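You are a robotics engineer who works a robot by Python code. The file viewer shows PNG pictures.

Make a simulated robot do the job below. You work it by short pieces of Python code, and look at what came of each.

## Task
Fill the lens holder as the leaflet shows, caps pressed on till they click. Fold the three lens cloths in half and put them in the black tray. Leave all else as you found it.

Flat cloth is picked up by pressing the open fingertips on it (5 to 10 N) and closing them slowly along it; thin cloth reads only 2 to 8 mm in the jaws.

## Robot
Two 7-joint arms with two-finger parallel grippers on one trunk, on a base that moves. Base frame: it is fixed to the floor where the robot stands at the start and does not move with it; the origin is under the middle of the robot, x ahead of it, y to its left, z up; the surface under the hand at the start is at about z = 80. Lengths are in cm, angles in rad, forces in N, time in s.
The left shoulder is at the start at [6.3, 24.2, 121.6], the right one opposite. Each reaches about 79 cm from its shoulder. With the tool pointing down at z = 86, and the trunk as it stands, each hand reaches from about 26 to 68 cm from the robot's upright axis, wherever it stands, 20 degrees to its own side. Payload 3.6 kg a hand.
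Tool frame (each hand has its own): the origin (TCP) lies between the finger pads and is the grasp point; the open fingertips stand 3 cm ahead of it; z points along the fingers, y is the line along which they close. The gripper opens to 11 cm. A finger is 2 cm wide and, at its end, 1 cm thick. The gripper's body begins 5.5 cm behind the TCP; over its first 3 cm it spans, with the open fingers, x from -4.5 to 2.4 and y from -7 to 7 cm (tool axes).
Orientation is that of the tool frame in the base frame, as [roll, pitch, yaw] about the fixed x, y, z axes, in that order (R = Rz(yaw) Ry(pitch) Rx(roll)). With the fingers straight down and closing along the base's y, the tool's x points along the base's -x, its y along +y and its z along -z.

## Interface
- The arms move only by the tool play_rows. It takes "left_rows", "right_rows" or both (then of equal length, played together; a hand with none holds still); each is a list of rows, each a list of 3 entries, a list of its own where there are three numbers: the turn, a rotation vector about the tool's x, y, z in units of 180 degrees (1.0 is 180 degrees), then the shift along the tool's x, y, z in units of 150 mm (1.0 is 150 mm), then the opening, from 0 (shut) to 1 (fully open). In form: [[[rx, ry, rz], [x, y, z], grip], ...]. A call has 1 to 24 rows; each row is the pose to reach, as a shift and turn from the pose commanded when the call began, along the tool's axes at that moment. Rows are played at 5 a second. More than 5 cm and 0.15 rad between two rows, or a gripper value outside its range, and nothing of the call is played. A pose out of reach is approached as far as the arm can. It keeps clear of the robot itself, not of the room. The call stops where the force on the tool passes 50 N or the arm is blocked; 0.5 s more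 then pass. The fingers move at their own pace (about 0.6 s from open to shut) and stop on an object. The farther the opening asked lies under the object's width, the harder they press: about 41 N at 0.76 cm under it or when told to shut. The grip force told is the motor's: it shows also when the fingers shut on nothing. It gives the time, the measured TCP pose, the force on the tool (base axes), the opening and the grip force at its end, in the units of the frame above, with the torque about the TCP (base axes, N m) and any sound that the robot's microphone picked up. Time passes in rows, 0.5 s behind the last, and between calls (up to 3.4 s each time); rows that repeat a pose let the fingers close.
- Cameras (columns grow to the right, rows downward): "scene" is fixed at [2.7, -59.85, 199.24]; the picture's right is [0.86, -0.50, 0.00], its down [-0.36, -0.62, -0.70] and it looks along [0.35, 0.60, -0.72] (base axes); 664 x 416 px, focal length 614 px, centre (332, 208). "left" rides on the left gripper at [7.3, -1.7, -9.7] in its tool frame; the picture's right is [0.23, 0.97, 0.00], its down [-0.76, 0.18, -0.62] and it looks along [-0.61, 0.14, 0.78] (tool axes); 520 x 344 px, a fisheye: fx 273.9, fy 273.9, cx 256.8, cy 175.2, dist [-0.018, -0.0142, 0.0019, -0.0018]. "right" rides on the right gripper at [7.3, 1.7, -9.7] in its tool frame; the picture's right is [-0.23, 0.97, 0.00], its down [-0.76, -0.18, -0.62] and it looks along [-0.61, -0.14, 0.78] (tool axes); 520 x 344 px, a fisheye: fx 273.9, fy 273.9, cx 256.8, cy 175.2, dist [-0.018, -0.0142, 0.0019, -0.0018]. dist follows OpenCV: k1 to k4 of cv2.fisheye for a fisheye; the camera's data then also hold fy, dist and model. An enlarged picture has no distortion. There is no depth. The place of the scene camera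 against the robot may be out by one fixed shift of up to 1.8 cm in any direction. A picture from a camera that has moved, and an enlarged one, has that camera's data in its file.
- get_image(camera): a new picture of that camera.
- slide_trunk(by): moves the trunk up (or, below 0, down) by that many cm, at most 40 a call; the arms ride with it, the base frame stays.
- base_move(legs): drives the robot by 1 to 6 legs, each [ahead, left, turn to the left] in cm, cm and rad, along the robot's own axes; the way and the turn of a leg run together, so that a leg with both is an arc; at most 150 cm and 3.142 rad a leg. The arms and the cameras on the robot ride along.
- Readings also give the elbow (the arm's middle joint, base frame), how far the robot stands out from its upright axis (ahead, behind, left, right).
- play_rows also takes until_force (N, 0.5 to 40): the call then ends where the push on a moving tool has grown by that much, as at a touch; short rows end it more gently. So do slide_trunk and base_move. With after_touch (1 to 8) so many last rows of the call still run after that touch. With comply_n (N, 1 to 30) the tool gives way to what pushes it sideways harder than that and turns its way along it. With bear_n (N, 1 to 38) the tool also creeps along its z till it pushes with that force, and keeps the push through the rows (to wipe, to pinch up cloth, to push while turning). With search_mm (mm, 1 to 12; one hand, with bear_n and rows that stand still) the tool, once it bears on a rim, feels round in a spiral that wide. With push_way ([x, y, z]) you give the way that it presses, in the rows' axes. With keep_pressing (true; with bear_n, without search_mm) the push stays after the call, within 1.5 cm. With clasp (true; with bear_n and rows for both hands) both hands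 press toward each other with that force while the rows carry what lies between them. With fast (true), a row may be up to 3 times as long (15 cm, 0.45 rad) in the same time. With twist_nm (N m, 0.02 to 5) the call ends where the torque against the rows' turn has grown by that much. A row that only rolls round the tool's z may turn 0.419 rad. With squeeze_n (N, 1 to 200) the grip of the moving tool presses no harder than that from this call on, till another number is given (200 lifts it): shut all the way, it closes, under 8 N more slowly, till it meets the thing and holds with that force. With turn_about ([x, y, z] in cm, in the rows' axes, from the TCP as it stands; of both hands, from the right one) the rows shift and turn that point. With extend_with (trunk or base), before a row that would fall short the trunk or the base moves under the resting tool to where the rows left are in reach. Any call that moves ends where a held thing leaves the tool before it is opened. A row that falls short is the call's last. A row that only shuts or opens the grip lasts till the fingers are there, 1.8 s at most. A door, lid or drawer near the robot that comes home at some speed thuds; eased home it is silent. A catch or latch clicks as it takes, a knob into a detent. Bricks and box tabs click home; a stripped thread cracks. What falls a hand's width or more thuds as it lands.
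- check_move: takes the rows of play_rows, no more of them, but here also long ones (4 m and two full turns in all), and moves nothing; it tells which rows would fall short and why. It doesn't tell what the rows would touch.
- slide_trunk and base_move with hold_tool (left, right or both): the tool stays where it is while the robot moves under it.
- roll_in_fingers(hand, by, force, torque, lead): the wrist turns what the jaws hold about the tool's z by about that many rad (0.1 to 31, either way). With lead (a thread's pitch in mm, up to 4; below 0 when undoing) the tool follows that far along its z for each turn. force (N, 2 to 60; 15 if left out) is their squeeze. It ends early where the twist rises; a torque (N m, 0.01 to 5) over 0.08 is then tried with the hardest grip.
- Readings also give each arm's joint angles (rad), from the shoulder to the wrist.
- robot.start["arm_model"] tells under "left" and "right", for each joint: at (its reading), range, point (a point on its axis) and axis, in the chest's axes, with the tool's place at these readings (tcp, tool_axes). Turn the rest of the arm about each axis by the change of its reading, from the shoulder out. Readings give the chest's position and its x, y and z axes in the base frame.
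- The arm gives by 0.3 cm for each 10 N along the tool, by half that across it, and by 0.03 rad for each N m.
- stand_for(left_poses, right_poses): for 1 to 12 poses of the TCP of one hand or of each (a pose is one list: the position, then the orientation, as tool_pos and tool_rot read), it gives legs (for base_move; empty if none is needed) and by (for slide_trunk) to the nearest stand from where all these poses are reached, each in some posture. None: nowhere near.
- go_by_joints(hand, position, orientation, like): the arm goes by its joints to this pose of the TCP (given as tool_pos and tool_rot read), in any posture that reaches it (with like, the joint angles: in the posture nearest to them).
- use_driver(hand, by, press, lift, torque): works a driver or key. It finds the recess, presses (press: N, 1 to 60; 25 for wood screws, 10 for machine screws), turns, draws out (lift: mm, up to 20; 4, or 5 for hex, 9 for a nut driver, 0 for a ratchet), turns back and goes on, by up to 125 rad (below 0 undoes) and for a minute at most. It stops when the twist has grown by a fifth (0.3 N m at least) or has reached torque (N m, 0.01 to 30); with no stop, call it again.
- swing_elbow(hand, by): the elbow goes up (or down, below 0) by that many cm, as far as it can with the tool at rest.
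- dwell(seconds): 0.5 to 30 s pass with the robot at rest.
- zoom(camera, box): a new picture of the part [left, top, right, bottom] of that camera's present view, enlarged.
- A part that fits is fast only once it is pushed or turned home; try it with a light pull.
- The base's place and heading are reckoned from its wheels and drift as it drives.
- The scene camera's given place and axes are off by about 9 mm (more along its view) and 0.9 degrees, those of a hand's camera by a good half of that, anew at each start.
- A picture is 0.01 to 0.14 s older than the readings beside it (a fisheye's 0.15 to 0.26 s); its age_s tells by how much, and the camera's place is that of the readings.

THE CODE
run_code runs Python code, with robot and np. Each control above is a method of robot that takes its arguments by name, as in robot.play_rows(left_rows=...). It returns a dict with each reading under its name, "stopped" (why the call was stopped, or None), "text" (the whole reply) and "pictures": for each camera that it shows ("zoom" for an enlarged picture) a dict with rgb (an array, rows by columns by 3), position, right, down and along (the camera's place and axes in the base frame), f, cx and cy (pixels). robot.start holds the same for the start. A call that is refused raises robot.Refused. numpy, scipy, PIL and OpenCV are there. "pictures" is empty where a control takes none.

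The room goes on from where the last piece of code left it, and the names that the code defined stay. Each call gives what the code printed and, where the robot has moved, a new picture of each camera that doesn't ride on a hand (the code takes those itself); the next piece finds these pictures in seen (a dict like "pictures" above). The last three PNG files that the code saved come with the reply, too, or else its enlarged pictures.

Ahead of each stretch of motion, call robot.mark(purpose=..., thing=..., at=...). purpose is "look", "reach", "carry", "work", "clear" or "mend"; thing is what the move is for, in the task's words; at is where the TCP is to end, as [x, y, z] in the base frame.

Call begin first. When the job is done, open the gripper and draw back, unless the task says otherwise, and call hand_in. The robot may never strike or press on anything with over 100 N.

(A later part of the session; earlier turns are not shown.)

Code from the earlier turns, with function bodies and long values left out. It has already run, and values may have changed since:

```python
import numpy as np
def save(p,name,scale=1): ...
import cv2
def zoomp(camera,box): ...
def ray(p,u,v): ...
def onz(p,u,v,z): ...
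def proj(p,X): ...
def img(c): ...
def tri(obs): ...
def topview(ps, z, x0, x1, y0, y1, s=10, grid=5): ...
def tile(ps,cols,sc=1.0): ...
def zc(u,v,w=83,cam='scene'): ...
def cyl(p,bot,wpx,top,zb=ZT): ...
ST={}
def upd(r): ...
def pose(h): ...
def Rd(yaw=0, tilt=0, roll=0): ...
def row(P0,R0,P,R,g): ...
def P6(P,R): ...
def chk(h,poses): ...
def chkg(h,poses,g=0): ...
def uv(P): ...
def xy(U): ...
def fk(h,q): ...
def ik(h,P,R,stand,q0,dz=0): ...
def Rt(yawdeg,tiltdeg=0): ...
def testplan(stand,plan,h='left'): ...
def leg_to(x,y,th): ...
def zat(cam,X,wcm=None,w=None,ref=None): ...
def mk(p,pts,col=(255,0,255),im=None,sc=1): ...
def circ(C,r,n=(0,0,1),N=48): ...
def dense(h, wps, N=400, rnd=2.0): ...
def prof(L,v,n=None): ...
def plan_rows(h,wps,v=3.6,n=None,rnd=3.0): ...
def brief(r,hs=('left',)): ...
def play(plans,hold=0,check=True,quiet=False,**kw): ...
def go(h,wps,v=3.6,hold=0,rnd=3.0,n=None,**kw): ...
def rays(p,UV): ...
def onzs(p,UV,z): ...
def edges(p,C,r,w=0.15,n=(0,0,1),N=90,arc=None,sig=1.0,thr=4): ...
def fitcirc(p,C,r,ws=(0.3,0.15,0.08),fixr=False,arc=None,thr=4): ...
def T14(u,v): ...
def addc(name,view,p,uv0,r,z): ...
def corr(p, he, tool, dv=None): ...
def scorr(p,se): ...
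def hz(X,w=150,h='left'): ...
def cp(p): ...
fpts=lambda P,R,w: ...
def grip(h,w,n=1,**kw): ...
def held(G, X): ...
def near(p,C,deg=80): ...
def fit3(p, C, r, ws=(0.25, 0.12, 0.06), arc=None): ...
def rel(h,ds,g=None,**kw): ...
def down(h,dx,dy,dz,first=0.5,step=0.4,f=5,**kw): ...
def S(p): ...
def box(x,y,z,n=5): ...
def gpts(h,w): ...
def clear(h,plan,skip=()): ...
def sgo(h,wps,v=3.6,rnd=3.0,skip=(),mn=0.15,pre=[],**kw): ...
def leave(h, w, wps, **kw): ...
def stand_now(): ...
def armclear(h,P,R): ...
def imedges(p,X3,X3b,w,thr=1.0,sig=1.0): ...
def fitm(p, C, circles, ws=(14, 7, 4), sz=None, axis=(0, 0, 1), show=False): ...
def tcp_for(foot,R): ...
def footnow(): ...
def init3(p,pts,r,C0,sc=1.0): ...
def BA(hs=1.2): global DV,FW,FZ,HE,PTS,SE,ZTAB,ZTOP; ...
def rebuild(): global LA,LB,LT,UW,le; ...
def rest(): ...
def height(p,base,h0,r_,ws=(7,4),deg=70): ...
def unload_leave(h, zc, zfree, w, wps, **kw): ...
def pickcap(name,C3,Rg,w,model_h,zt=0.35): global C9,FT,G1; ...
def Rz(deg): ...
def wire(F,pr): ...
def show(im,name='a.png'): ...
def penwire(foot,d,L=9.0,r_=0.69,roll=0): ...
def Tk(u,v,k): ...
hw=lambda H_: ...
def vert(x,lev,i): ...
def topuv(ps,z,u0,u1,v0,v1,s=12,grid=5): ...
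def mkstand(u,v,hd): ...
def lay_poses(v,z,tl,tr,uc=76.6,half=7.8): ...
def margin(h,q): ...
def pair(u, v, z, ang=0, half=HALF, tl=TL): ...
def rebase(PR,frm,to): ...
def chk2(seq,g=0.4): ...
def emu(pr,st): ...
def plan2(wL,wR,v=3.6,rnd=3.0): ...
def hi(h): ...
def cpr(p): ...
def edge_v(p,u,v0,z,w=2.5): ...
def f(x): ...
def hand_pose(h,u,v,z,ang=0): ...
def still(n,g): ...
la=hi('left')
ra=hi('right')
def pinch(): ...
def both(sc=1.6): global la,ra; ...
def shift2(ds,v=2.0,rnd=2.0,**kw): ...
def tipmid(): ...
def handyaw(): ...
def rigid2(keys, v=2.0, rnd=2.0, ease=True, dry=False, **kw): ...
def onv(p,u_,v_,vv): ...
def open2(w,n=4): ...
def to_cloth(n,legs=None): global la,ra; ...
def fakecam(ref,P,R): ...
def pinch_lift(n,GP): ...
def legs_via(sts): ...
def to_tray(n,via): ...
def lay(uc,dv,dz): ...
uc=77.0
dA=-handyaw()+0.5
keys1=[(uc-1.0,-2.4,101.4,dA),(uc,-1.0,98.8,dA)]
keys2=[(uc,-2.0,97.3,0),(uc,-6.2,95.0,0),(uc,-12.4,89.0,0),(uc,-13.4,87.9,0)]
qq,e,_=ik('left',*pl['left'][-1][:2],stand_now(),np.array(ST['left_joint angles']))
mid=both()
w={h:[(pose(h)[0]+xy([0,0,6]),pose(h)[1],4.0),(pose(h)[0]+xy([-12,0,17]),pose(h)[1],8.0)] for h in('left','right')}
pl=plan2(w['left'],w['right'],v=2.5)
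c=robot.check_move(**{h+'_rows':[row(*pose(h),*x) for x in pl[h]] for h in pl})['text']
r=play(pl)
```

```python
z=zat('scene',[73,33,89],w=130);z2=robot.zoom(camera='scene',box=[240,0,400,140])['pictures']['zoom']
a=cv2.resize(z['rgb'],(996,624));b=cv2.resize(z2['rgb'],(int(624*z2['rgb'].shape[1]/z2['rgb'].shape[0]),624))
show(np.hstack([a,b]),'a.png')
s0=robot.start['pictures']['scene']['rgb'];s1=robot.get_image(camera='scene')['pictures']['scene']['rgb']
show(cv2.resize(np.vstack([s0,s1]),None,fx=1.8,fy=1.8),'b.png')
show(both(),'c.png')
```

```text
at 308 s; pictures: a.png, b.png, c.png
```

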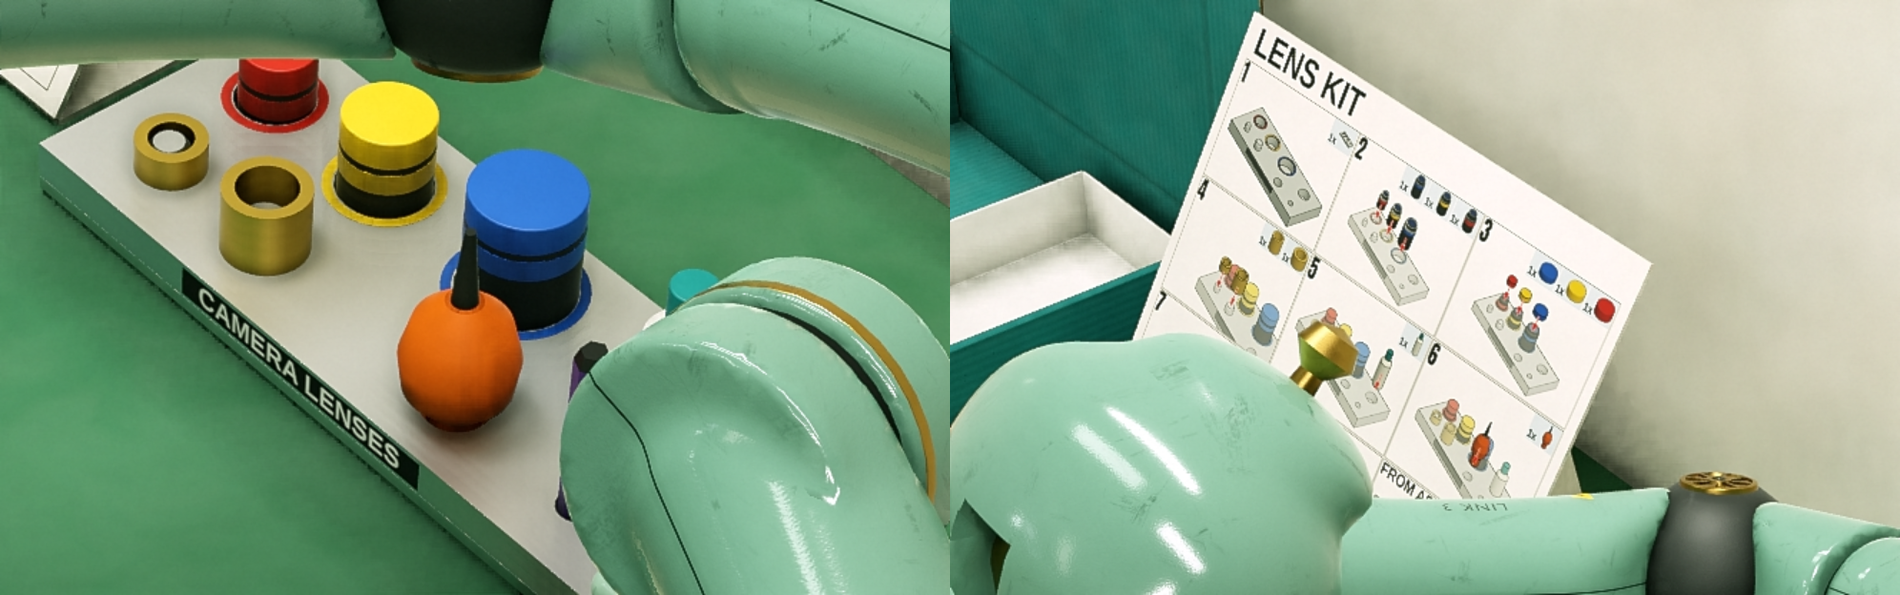

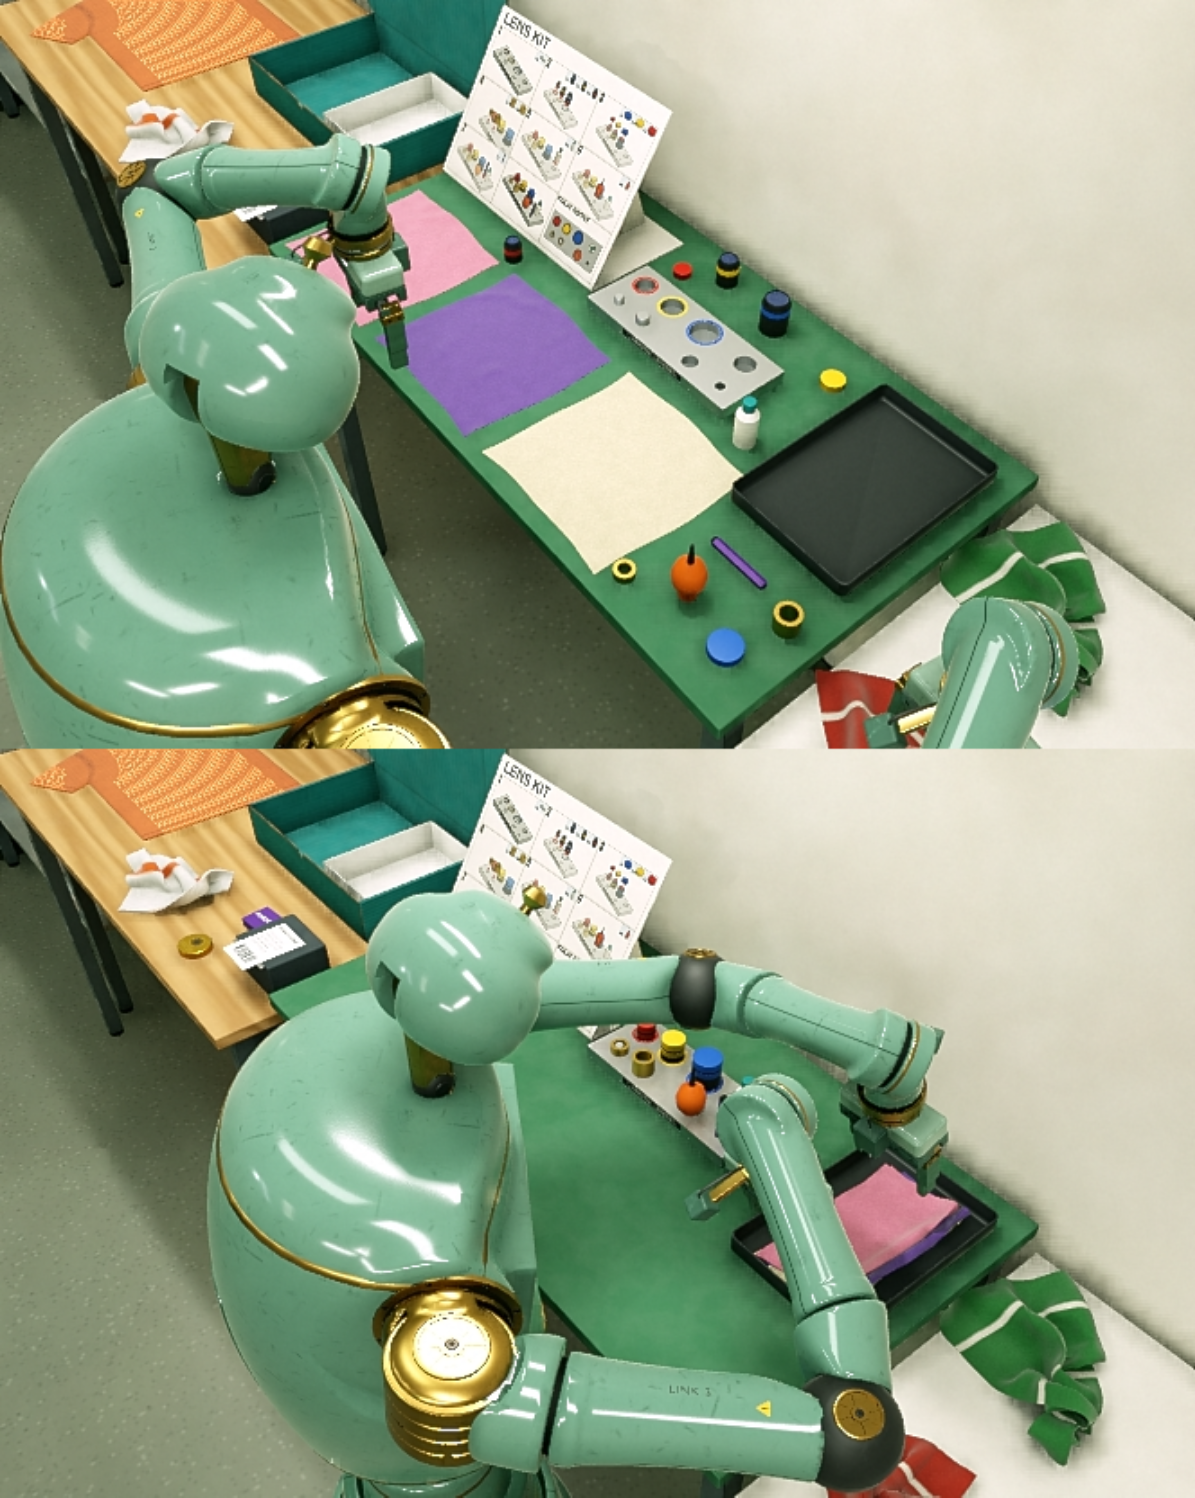

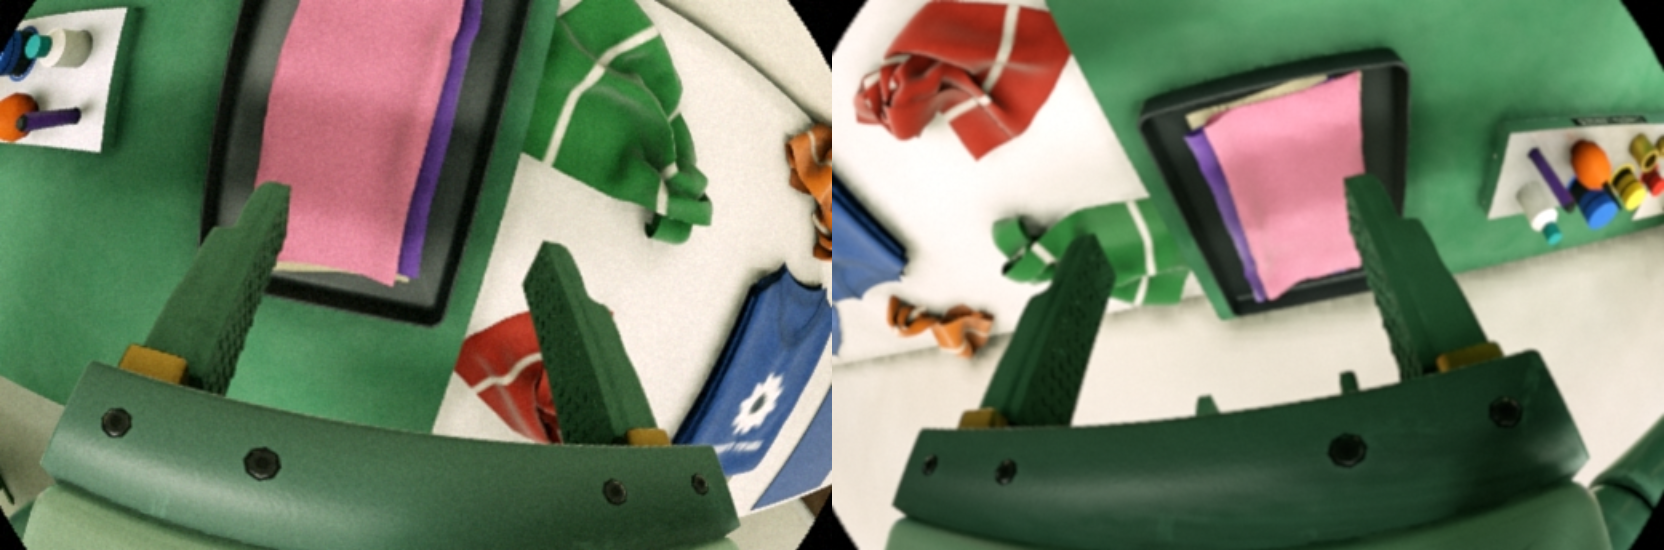

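Request:
hand_in()

```text
Handed in.
```

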